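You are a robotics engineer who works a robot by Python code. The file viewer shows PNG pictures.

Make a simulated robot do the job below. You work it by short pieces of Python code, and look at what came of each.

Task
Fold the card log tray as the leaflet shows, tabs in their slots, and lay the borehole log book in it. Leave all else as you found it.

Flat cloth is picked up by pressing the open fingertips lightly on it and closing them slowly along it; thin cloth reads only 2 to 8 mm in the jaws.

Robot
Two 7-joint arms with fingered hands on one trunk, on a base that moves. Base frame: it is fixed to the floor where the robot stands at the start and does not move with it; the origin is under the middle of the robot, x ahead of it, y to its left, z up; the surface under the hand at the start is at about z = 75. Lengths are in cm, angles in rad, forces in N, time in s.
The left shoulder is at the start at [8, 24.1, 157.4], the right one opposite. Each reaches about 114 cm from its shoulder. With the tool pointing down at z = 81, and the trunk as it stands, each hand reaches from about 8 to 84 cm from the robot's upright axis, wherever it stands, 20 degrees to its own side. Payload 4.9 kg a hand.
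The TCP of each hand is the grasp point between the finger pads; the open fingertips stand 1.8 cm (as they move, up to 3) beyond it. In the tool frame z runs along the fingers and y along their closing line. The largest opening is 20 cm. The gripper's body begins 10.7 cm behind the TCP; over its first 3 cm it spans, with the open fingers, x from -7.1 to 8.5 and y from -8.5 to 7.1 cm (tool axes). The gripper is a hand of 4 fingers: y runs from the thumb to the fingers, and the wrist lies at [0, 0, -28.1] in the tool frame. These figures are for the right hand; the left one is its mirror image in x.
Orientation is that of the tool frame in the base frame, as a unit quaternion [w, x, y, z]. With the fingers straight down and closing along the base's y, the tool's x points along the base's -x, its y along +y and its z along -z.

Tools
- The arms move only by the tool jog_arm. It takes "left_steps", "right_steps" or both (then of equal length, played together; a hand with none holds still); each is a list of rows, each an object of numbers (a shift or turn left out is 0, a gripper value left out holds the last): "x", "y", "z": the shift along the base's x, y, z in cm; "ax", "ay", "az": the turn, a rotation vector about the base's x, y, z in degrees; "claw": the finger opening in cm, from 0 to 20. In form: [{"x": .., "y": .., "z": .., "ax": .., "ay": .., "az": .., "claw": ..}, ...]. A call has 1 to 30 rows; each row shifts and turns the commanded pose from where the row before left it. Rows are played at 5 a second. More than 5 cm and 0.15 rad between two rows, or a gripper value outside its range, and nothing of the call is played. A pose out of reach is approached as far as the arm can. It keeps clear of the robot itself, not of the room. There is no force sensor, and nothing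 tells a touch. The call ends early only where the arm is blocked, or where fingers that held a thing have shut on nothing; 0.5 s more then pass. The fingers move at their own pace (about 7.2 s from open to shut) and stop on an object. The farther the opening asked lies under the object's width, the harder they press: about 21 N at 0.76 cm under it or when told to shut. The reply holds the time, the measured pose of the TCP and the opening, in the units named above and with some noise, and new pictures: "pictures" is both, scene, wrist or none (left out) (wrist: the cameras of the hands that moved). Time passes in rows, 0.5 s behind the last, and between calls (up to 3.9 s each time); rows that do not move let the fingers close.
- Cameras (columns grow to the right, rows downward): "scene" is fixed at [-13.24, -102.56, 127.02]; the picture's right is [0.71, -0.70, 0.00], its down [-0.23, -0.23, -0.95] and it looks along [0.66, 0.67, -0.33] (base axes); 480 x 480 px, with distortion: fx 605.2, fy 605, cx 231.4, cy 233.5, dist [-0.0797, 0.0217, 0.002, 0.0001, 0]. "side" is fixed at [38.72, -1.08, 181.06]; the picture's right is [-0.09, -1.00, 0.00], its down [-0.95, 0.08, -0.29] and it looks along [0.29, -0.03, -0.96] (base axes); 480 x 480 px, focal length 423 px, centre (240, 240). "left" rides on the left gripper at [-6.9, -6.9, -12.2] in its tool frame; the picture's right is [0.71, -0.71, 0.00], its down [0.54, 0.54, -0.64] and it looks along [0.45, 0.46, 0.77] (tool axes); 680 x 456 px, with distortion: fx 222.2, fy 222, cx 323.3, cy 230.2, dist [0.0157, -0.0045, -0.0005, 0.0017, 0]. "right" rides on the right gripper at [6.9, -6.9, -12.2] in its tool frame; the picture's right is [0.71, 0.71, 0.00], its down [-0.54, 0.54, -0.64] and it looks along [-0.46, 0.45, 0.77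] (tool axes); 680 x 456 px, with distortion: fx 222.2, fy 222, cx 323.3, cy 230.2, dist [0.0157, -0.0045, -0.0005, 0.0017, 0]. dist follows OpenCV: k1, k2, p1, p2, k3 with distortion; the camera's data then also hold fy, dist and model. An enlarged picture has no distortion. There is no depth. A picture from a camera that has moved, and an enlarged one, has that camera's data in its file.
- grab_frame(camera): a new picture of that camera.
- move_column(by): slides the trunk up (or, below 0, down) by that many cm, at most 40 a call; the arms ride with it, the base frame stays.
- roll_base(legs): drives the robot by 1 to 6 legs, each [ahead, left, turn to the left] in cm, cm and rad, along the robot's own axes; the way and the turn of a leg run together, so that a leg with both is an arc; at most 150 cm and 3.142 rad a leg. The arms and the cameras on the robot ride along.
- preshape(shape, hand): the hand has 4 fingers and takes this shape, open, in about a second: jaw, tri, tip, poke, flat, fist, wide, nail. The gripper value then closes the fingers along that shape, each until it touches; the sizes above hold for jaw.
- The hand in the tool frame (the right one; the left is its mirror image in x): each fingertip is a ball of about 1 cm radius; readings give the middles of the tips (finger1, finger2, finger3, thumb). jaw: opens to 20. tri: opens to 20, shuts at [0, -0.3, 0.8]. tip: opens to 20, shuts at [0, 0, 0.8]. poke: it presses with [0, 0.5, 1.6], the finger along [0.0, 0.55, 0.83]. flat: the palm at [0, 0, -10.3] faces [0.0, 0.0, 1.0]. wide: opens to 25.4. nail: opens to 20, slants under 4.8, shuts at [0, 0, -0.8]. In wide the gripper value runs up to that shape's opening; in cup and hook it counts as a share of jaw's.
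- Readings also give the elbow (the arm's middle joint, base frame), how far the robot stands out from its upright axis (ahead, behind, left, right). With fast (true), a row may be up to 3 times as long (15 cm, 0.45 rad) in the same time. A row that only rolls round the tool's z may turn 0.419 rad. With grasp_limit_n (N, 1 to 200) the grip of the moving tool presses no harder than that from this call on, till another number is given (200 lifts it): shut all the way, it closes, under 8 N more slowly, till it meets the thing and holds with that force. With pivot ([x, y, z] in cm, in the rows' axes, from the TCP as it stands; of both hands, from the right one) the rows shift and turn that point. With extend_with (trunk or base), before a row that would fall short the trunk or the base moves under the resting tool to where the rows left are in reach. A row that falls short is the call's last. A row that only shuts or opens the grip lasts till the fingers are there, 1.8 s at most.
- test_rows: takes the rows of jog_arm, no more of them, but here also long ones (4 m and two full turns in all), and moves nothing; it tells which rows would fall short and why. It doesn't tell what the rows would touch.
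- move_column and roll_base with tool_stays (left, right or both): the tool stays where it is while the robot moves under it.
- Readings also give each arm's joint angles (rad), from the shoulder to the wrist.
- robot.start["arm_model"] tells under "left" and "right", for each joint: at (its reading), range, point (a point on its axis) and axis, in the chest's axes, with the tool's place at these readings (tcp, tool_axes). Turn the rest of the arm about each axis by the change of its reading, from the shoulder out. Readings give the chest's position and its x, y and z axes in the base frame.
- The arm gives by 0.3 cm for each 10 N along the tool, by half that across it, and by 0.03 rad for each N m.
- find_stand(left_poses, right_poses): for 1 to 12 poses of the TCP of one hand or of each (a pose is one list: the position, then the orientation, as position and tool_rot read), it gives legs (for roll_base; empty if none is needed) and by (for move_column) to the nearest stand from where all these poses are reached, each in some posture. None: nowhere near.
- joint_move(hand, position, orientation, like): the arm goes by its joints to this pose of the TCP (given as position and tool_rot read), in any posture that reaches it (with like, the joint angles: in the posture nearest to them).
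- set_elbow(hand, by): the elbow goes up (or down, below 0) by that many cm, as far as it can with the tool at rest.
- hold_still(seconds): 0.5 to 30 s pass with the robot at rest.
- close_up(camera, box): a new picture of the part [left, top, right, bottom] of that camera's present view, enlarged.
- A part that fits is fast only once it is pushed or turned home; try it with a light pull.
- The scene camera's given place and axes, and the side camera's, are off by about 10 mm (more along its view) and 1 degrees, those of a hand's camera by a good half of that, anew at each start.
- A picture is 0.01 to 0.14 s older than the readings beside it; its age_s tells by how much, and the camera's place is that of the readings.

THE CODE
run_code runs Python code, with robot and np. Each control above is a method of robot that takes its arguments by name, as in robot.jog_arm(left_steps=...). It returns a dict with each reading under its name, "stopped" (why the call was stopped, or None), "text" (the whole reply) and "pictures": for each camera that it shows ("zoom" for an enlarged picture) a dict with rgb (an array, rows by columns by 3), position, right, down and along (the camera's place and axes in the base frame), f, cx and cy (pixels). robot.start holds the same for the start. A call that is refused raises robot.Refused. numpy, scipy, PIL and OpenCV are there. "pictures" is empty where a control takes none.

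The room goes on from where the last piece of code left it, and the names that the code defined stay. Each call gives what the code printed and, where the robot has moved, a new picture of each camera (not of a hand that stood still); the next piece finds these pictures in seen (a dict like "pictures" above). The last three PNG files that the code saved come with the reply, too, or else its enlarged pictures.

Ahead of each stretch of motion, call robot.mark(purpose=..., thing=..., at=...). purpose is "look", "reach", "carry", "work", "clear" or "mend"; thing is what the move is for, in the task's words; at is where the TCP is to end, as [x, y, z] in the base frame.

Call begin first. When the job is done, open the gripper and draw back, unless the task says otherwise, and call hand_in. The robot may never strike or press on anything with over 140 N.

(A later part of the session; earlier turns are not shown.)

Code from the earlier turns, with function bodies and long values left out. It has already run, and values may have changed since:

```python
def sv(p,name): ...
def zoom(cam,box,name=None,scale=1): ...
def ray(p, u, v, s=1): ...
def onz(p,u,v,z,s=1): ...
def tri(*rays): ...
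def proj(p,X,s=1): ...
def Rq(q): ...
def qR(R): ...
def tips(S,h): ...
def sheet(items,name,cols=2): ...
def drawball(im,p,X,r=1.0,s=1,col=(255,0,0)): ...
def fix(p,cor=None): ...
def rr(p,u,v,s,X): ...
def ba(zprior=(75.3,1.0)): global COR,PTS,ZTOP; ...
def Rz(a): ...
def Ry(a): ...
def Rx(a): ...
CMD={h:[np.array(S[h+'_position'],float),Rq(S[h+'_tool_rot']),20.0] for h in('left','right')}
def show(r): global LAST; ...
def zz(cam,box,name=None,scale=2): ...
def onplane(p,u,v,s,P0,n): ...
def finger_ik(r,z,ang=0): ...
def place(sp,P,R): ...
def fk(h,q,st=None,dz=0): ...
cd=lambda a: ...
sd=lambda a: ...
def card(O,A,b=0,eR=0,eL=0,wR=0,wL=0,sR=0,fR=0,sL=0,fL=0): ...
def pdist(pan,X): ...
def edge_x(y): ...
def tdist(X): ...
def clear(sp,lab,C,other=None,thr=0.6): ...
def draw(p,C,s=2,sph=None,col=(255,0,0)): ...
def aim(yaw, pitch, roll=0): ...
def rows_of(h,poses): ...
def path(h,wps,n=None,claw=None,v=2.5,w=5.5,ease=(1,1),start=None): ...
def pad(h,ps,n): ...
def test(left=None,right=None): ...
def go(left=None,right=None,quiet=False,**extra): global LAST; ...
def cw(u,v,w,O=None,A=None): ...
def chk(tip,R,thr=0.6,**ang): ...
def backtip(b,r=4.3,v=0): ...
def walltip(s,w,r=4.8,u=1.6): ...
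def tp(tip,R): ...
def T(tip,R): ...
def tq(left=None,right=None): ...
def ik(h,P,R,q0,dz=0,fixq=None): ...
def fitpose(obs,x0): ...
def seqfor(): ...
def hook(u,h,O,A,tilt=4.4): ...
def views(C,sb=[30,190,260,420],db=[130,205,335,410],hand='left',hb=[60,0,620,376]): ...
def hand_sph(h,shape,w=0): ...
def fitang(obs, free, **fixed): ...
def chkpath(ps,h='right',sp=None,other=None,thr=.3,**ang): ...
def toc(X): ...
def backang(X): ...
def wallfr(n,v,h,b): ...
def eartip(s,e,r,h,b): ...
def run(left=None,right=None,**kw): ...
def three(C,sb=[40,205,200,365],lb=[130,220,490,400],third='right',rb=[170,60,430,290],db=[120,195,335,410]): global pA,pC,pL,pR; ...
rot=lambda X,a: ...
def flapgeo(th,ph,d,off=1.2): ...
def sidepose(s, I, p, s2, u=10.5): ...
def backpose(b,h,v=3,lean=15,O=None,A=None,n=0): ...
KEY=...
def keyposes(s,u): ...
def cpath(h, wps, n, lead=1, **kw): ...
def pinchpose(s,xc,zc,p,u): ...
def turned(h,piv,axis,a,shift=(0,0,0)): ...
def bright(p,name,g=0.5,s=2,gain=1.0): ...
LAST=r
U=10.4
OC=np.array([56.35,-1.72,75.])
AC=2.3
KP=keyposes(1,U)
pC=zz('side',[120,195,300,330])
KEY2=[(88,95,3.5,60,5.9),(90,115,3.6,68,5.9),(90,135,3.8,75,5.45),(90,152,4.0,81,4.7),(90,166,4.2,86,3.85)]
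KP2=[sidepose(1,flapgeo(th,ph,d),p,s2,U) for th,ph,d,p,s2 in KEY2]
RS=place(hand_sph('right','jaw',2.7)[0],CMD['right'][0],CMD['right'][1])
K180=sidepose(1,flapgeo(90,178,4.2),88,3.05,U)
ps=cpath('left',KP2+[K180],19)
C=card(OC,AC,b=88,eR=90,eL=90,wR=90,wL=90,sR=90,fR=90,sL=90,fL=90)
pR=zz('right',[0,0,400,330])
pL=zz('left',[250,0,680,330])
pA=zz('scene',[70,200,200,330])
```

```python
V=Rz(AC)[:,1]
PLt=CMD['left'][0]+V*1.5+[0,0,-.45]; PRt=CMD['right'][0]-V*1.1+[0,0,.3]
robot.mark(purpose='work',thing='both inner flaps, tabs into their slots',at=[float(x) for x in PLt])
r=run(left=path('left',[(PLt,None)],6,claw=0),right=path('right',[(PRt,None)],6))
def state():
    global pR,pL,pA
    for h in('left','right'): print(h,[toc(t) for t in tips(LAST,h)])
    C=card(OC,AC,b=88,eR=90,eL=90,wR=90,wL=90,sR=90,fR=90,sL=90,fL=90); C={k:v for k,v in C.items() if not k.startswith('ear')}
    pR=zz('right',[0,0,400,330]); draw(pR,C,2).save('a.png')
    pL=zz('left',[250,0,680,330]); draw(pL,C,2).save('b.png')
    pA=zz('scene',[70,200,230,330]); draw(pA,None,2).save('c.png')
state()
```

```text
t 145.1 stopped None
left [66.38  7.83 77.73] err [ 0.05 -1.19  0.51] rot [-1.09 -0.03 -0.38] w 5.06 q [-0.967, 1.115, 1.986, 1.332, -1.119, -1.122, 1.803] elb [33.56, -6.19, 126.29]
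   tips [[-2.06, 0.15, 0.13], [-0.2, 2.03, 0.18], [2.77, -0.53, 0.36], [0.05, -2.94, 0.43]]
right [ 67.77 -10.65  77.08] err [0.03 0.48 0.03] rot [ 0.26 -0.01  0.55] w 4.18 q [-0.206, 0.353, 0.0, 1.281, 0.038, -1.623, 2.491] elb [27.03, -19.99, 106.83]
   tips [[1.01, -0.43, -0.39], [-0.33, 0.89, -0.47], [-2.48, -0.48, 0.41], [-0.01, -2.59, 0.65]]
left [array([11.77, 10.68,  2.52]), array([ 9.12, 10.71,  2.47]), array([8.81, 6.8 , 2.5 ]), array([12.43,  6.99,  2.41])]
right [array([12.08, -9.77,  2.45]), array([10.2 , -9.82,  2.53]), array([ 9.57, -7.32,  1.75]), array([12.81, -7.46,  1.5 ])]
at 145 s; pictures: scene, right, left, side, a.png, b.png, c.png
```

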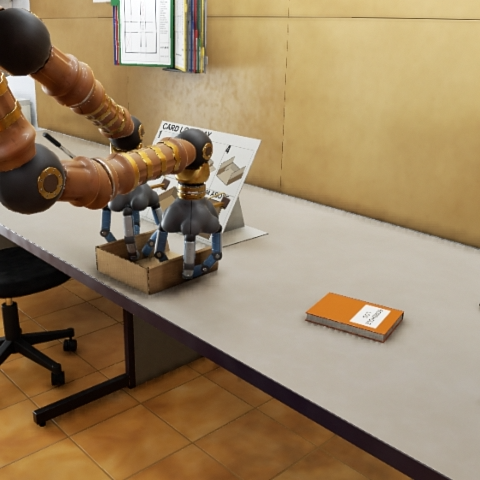

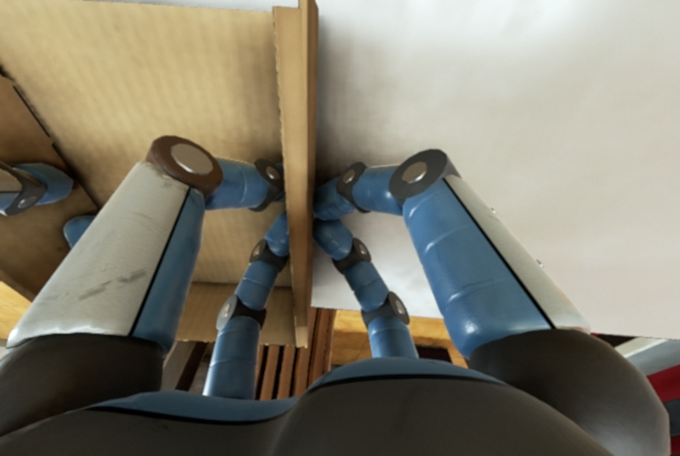

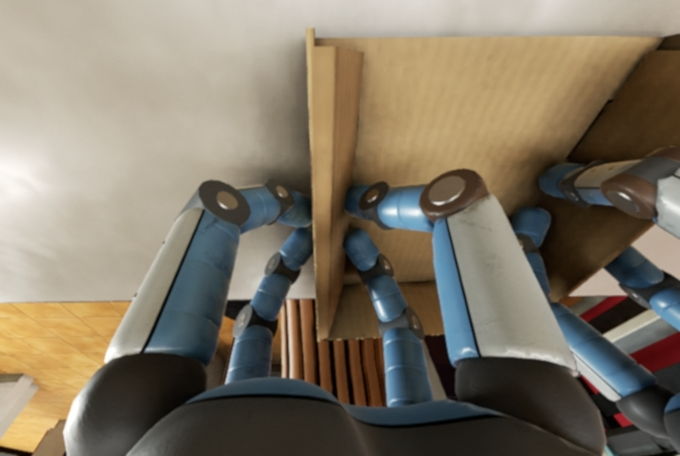

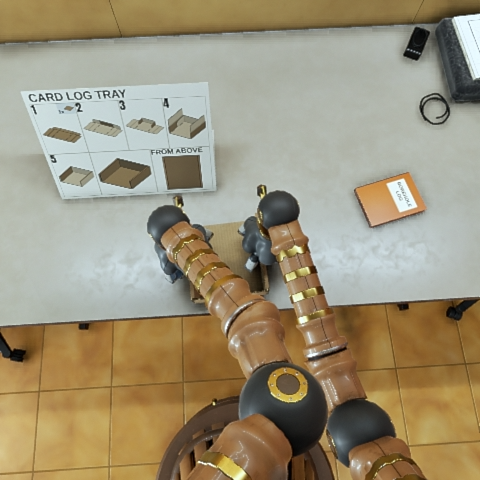

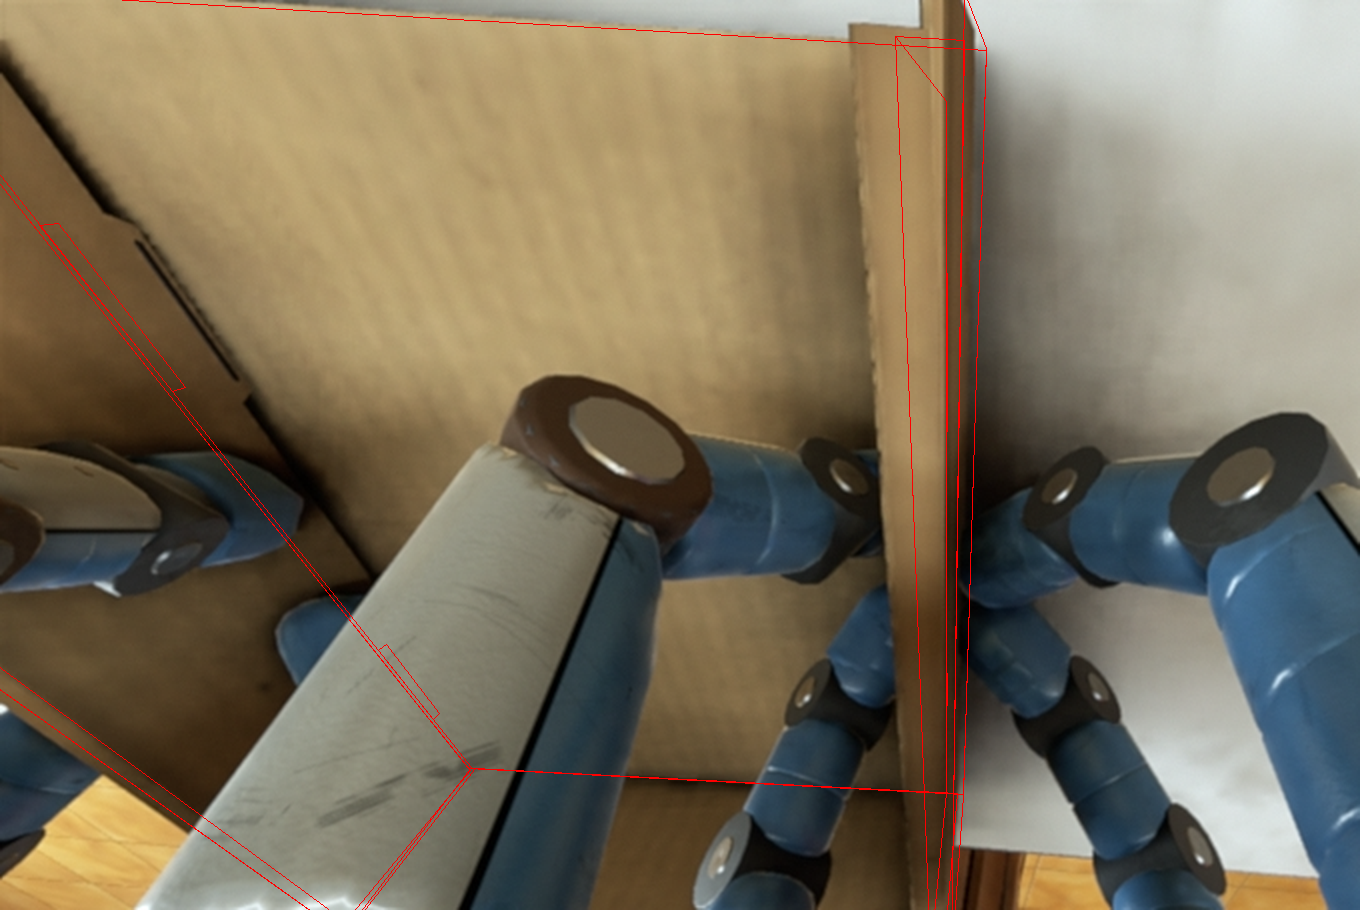

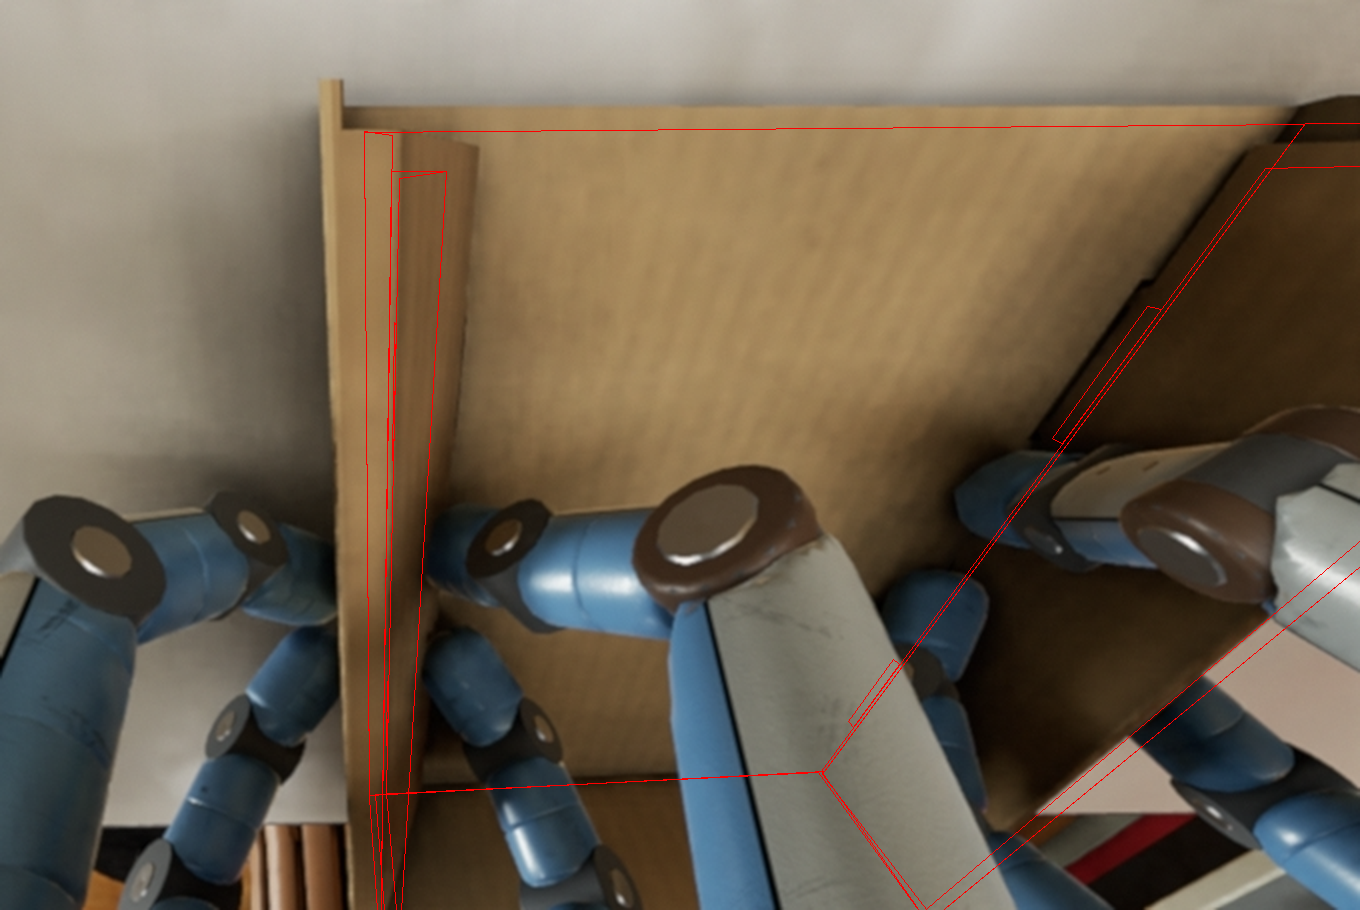

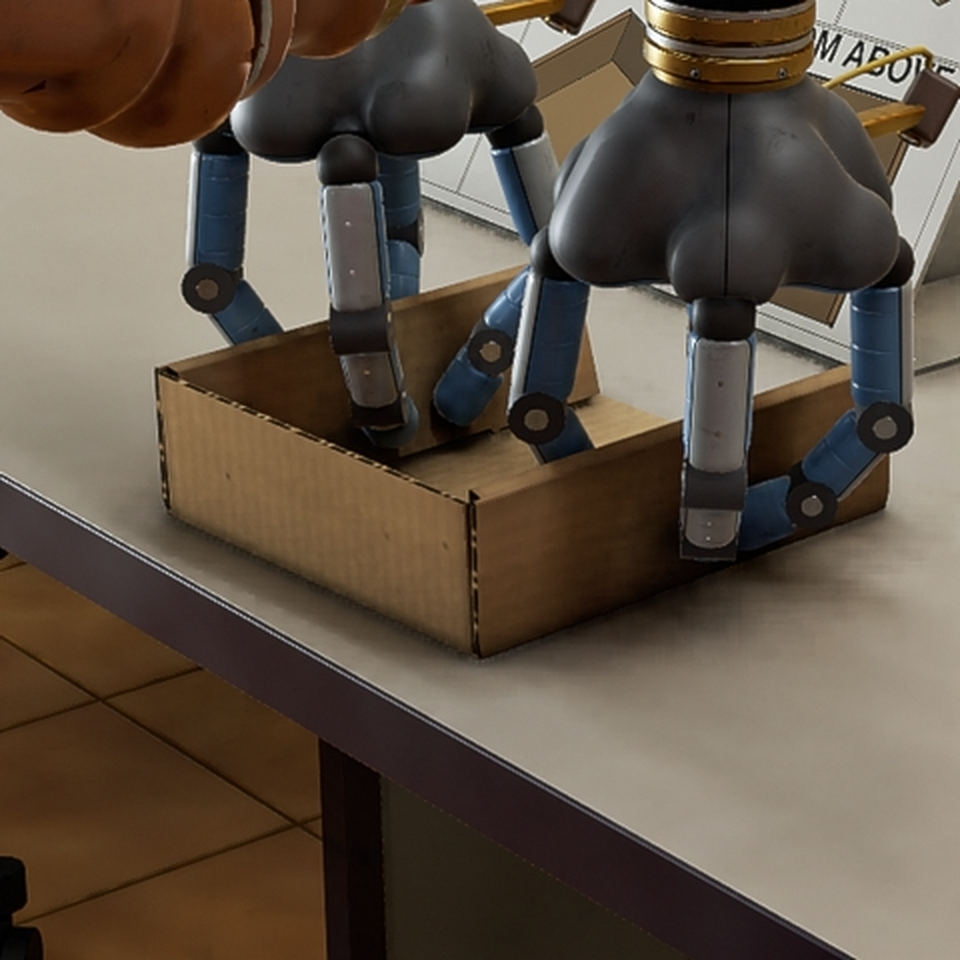

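```python
p1=zz('left',[550,20,680,180]); bright(p1,'a.png',.7,2,1.5)
p2=zz('right',[0,50,110,200]); bright(p2,'b.png',.8,2,1.3)
p3=zz('scene',[88,235,118,265],'c.png')
```

```text
at 145 s; pictures: a.png, b.png, c.png
```

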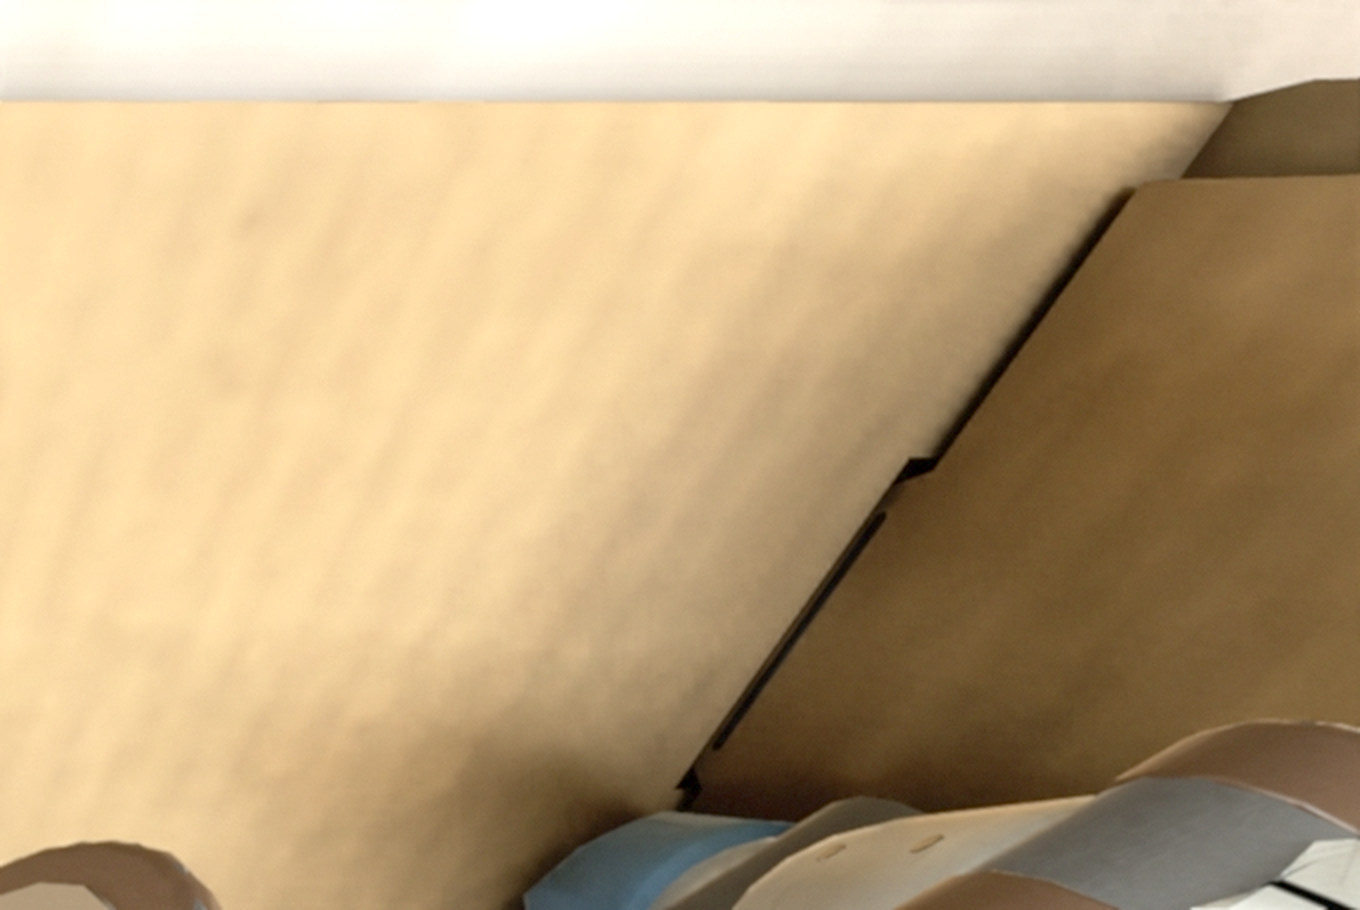

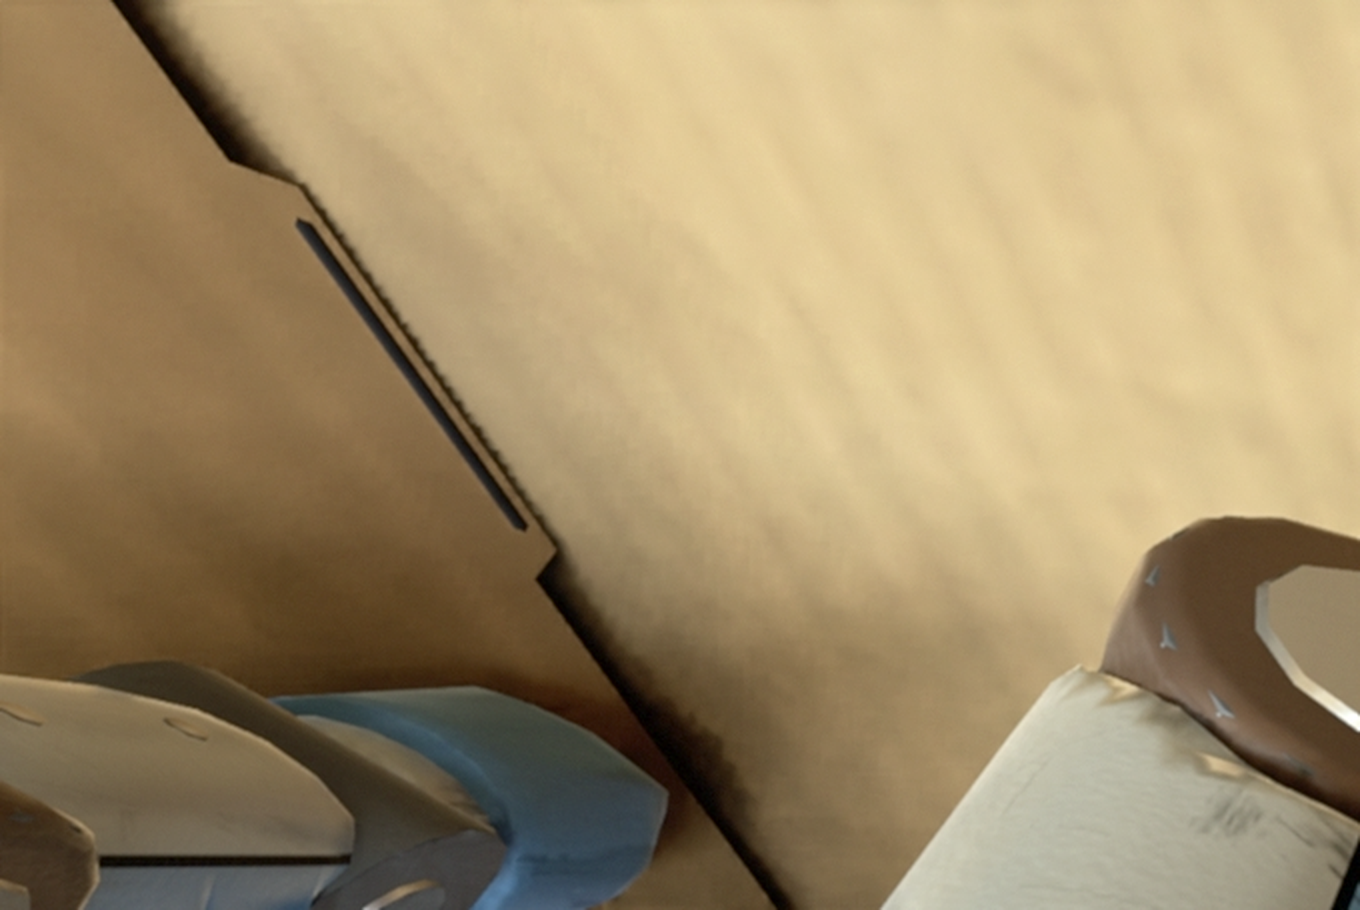

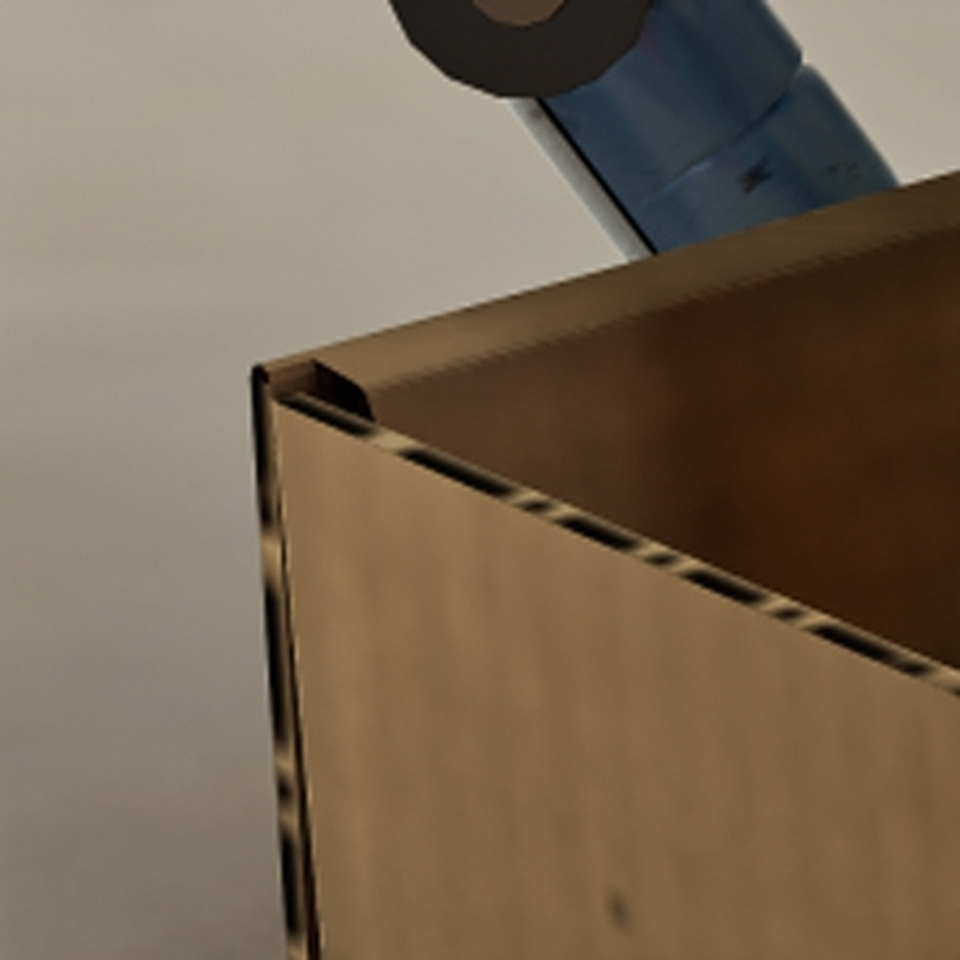

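```python
P1=CMD['left'][0]+[0,0,.8]; P2=CMD['left'][0]+V*.5+[0,0,1.1]; PRt=CMD['right'][0]+[0,0,-.3]
robot.mark(purpose='work',thing='left inner flap, tabs into their slots',at=[float(x) for x in P2])
r=run(left=path('left',[(P1,None),(P2,None)],6),right=path('right',[(PRt,None)],3))
state()
```

```text
t 146.7 stopped None
left [66.33  8.38 78.35] err [ 0.02 -1.13  0.03] rot [-0.83 -0.04 -0.48] w 4.96 q [-0.977, 1.121, 1.983, 1.356, -1.121, -1.133, 1.796] elb [33.22, -6.48, 126.32]
   tips [[-1.46, 0.21, -0.1], [-0.24, 1.42, -0.17], [2.3, -0.73, 0.29], [0.09, -2.91, 0.61]]
right [ 68.05 -10.46  76.96] err [0.31 0.67 0.21] rot [ 0.37 -0.05  0.55] w 4.1 q [-0.208, 0.351, 0.002, 1.281, 0.04, -1.62, 2.491] elb [27.03, -19.99, 106.83]
   tips [[1.03, -0.17, -0.18], [-0.17, 0.95, -0.33], [-2.24, -0.39, 0.41], [0.01, -2.59, 0.51]]
left [array([11.27, 10.87,  3.39]), array([ 9.55, 10.88,  3.46]), array([9.25, 7.55, 3.17]), array([12.35,  7.53,  2.85])]
right [array([12.21, -9.79,  2.12]), array([10.57, -9.79,  2.27]), array([ 9.97, -7.37,  1.63]), array([13.12, -7.3 ,  1.53])]
at 147 s; pictures: scene, left, side, a.png, b.png, c.png
```

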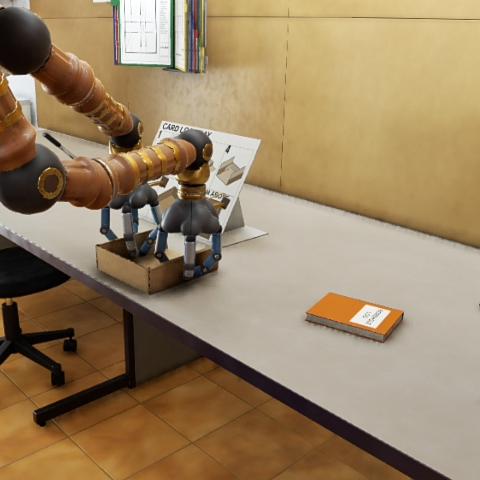

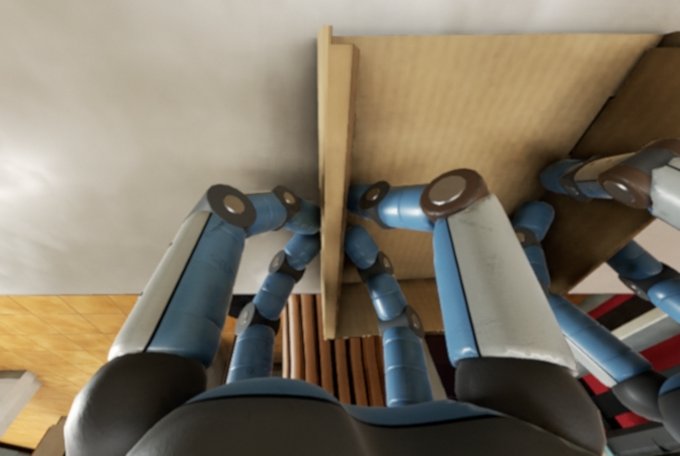

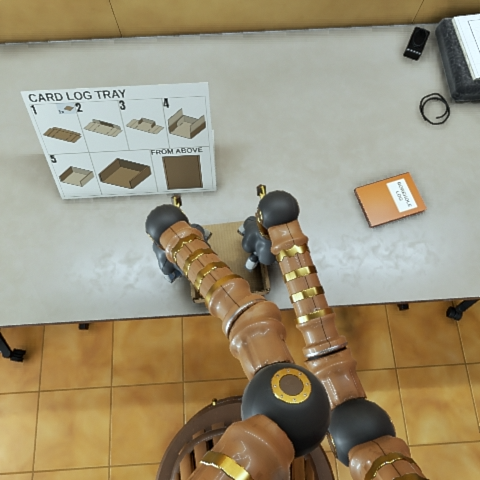

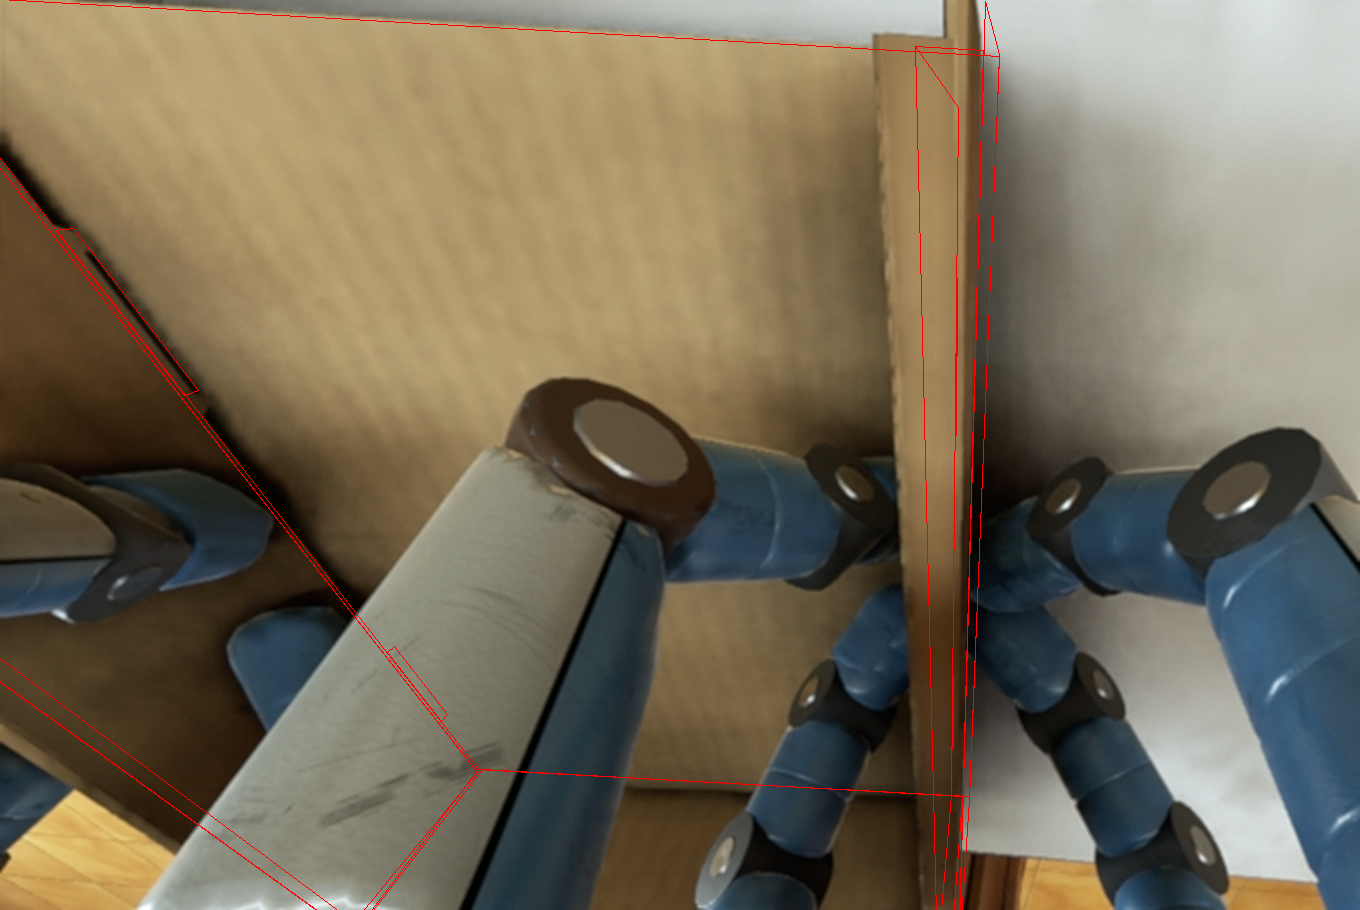

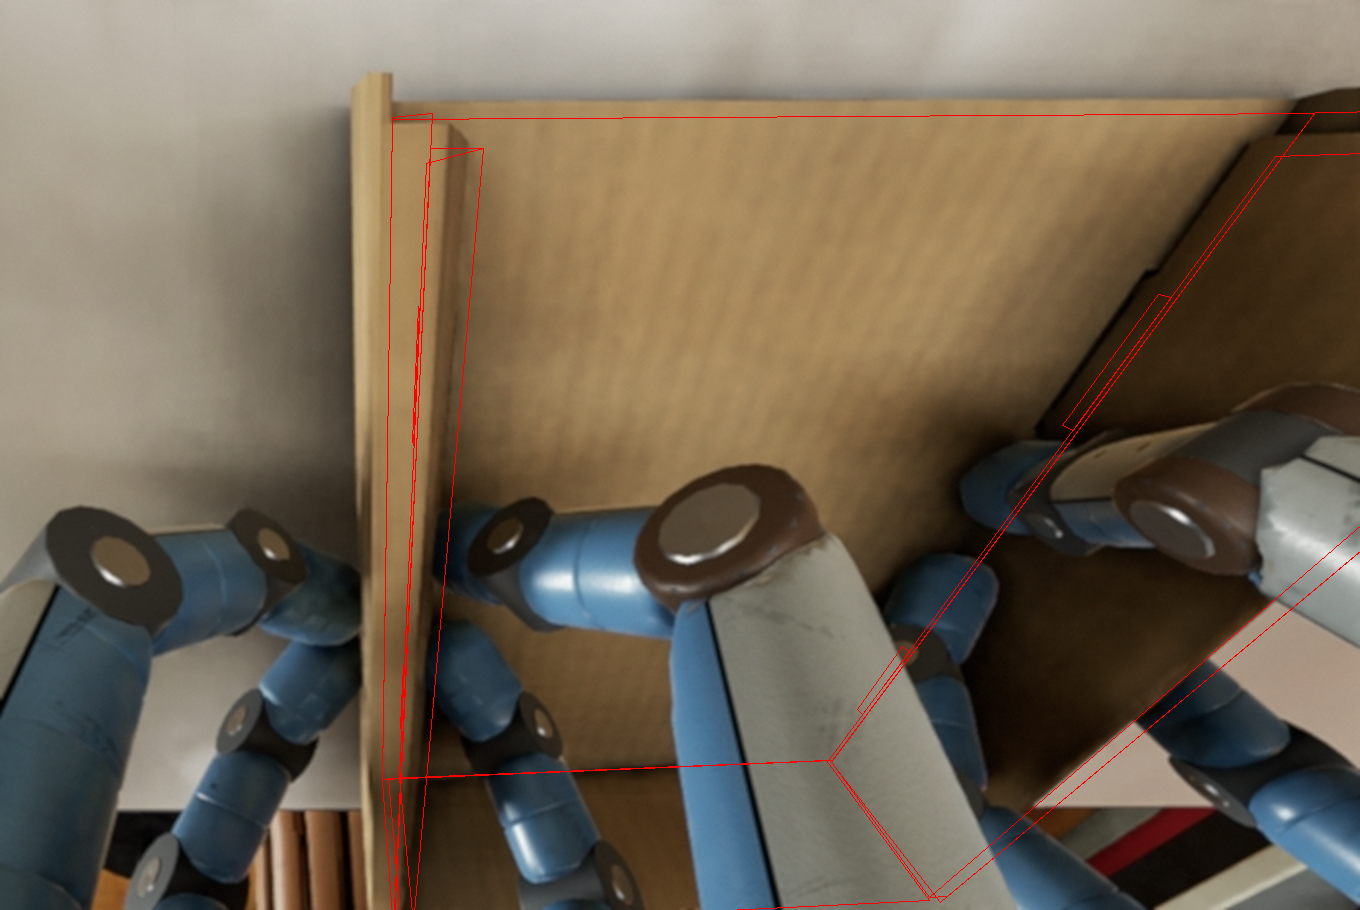

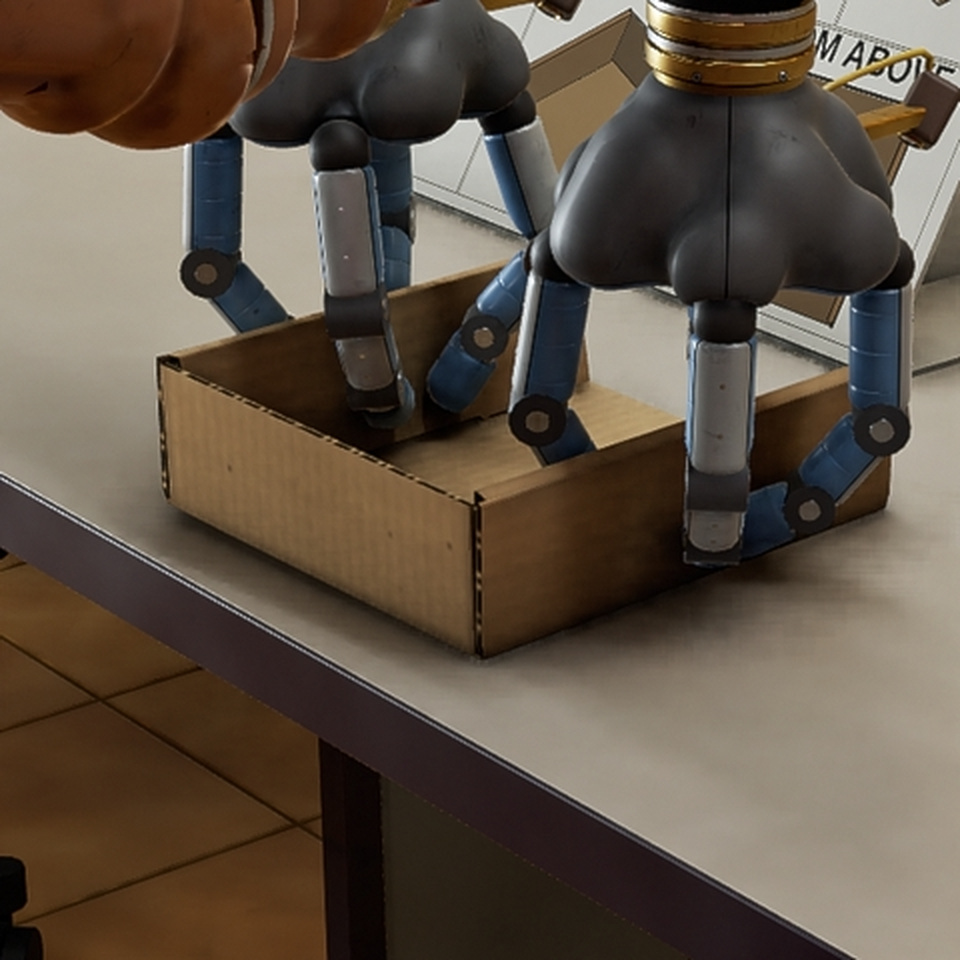

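```python
T=tips(LAST,'left'); piv=(T[2]+T[3])/2+(CMD['left'][0]-np.array(LAST['left_position']))
Pt=turned('left',piv,Rz(AC)[:,0],-6,V*.65)
robot.mark(purpose='work',thing='left inner flap, tabs into their slots',at=[float(x) for x in Pt[0]])
r=run(left=path('left',[Pt],5))
state()
p2=zz('right',[0,50,110,200]); bright(p2,'a.png',.8,2,1.3)
```

```text
t 148.3 stopped None
left [66.4   8.87 78.09] err [ 0.12 -1.32 -0.  ] rot [-0.66 -0.24 -0.37] w 4.6 q [-0.929, 1.126, 2.011, 1.374, -1.031, -1.175, 1.682] elb [35.08, -5.46, 126.65]
   tips [[-1.19, 0.08, -0.12], [0.11, 1.21, -0.2], [2.28, -0.64, 0.35], [0.09, -2.91, 0.61]]
right [ 67.87 -10.39  76.94] err [0.13 0.74 0.19] rot [ 0.47 -0.09  0.55] w 4.1 q [-0.209, 0.351, 0.0, 1.283, 0.042, -1.62, 2.492] elb [27.01, -20.1, 106.97]
   tips [[1.03, -0.17, -0.18], [-0.17, 0.95, -0.33], [-2.27, -0.52, 0.39], [0.01, -2.59, 0.51]]
left [array([11.26, 11.08,  3.08]), array([ 9.54, 10.98,  3.17]), array([9.29, 8.09, 3.05]), array([12.45,  7.98,  2.81])]
right [array([12.03, -9.71,  2.1 ]), array([10.39, -9.72,  2.24]), array([ 9.86, -7.18,  1.63]), array([12.94, -7.22,  1.51])]
at 148 s; pictures: scene, left, side, b.png, c.png, a.png
```

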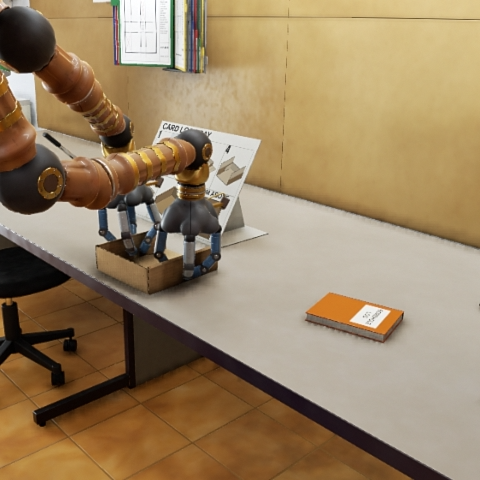

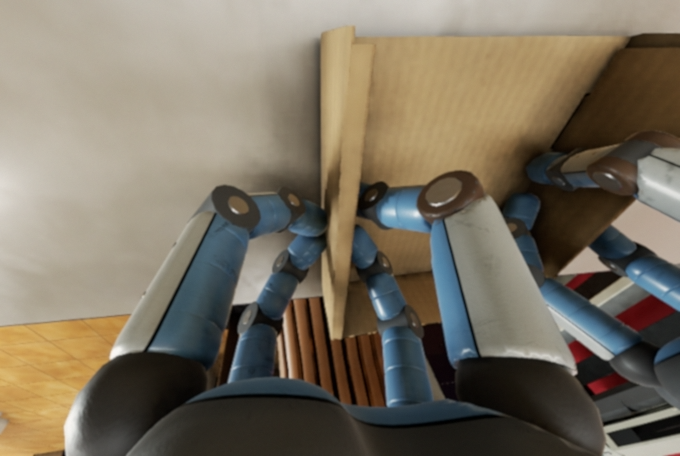

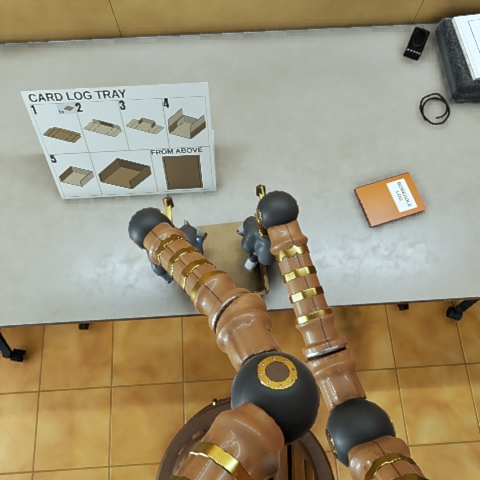

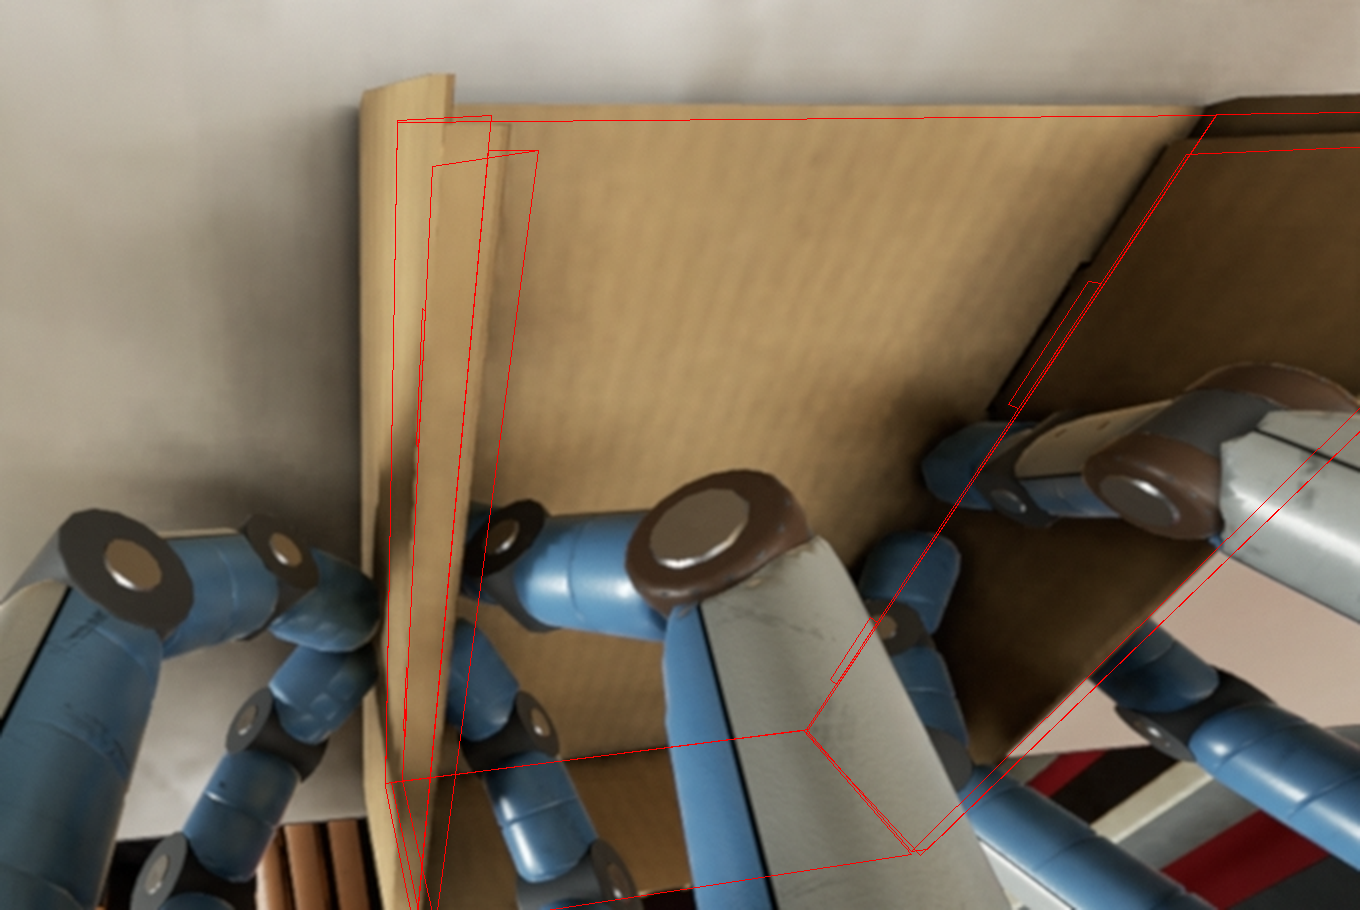

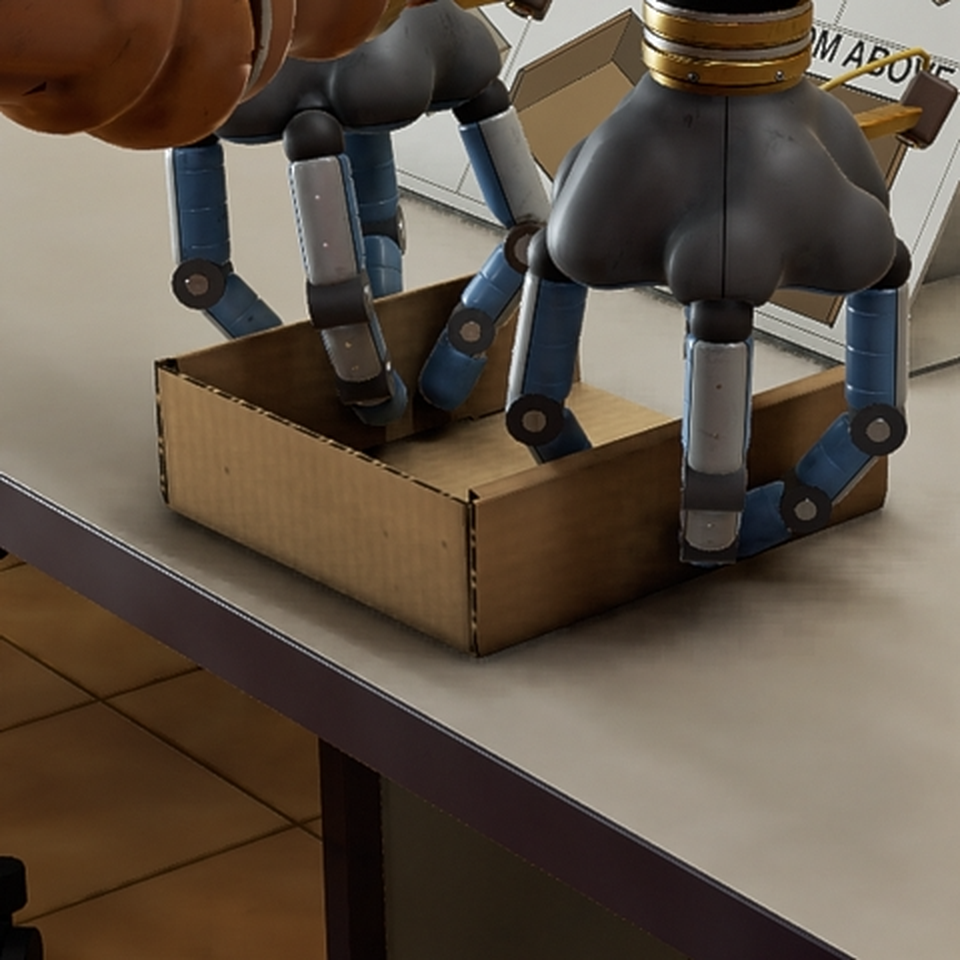

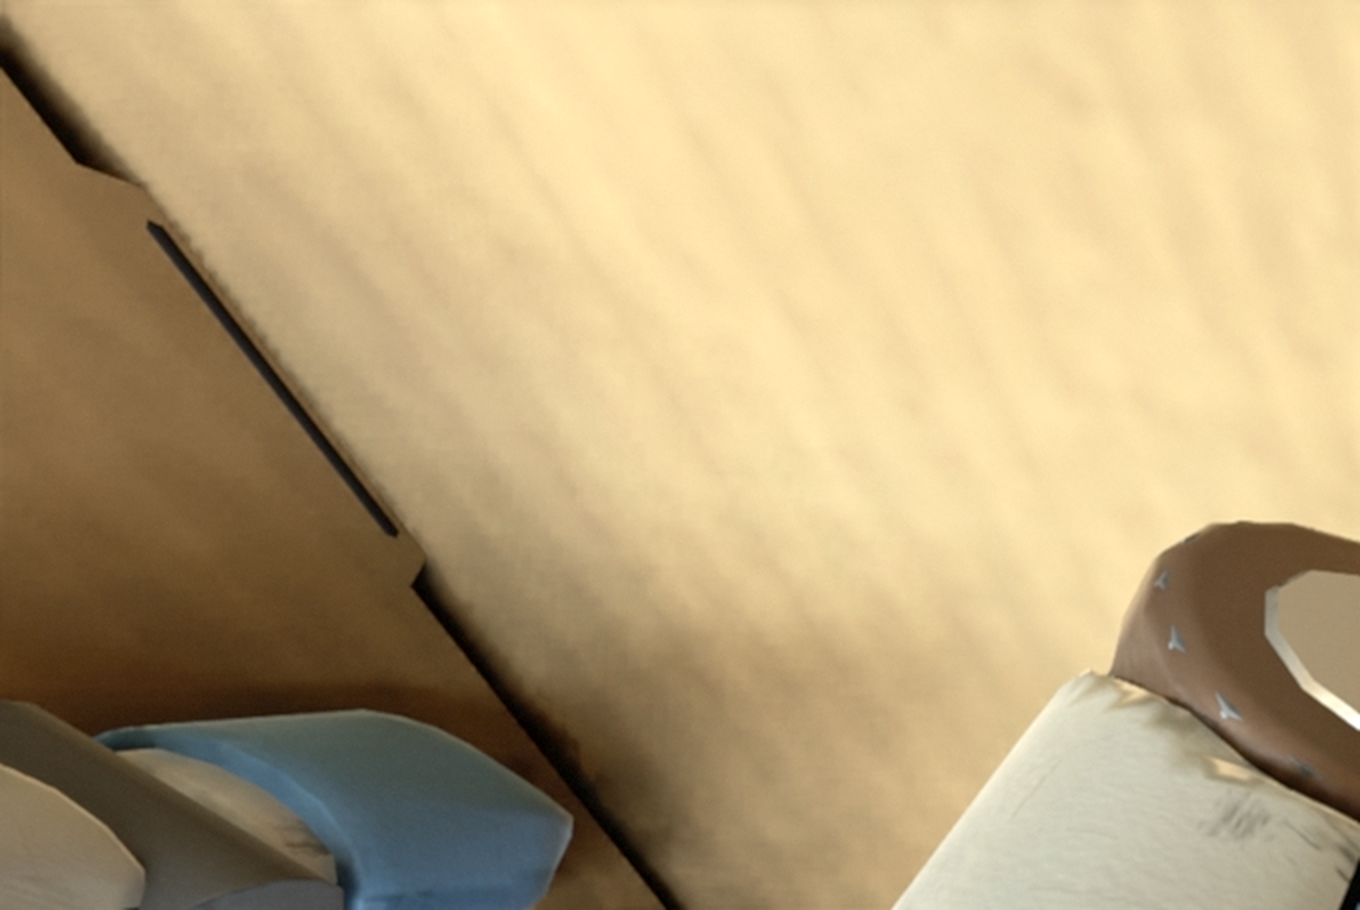

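```python
q=fix(p2)
print('left tab (R cam)',[toc(onz(q,a,b,75.65,2)) for a,b in((147,188),(426,560))])
q=fix(pL)
print('right slot (L cam)',[toc(onz(q,a,b,75.3,2)) for a,b in((1080,265),(987,412))],'left outer foot',[toc(onz(q,a,b,75.5,2)) for a,b in((361,93),(360,500))],'right inner foot',toc(onz(q,1207,104,75.3,2)),'left top',[toc(onz(q,a,b,81.55,2)) for a,b in((432,74),(455,74),(510,125))])
q=fix(pR)
pR=zz('right',[0,0,400,330],'a.png')
```

```text
left tab (R cam) [array([17.37,  8.15,  0.65]), array([14.27,  8.24,  0.65])]
right slot (L cam) [array([17.58, -7.94,  0.3 ]), array([13.96, -7.93,  0.3 ])] left outer foot [array([20.8 ,  9.98,  0.5 ]), array([12.8 , 10.12,  0.5 ])] right inner foot [20.6 -8.6  0.3] left top [array([20.75, 10.08,  6.55]), array([20.75,  9.84,  6.55]), array([20.33,  9.17,  6.55])]
at 148 s; pictures: a.png
```

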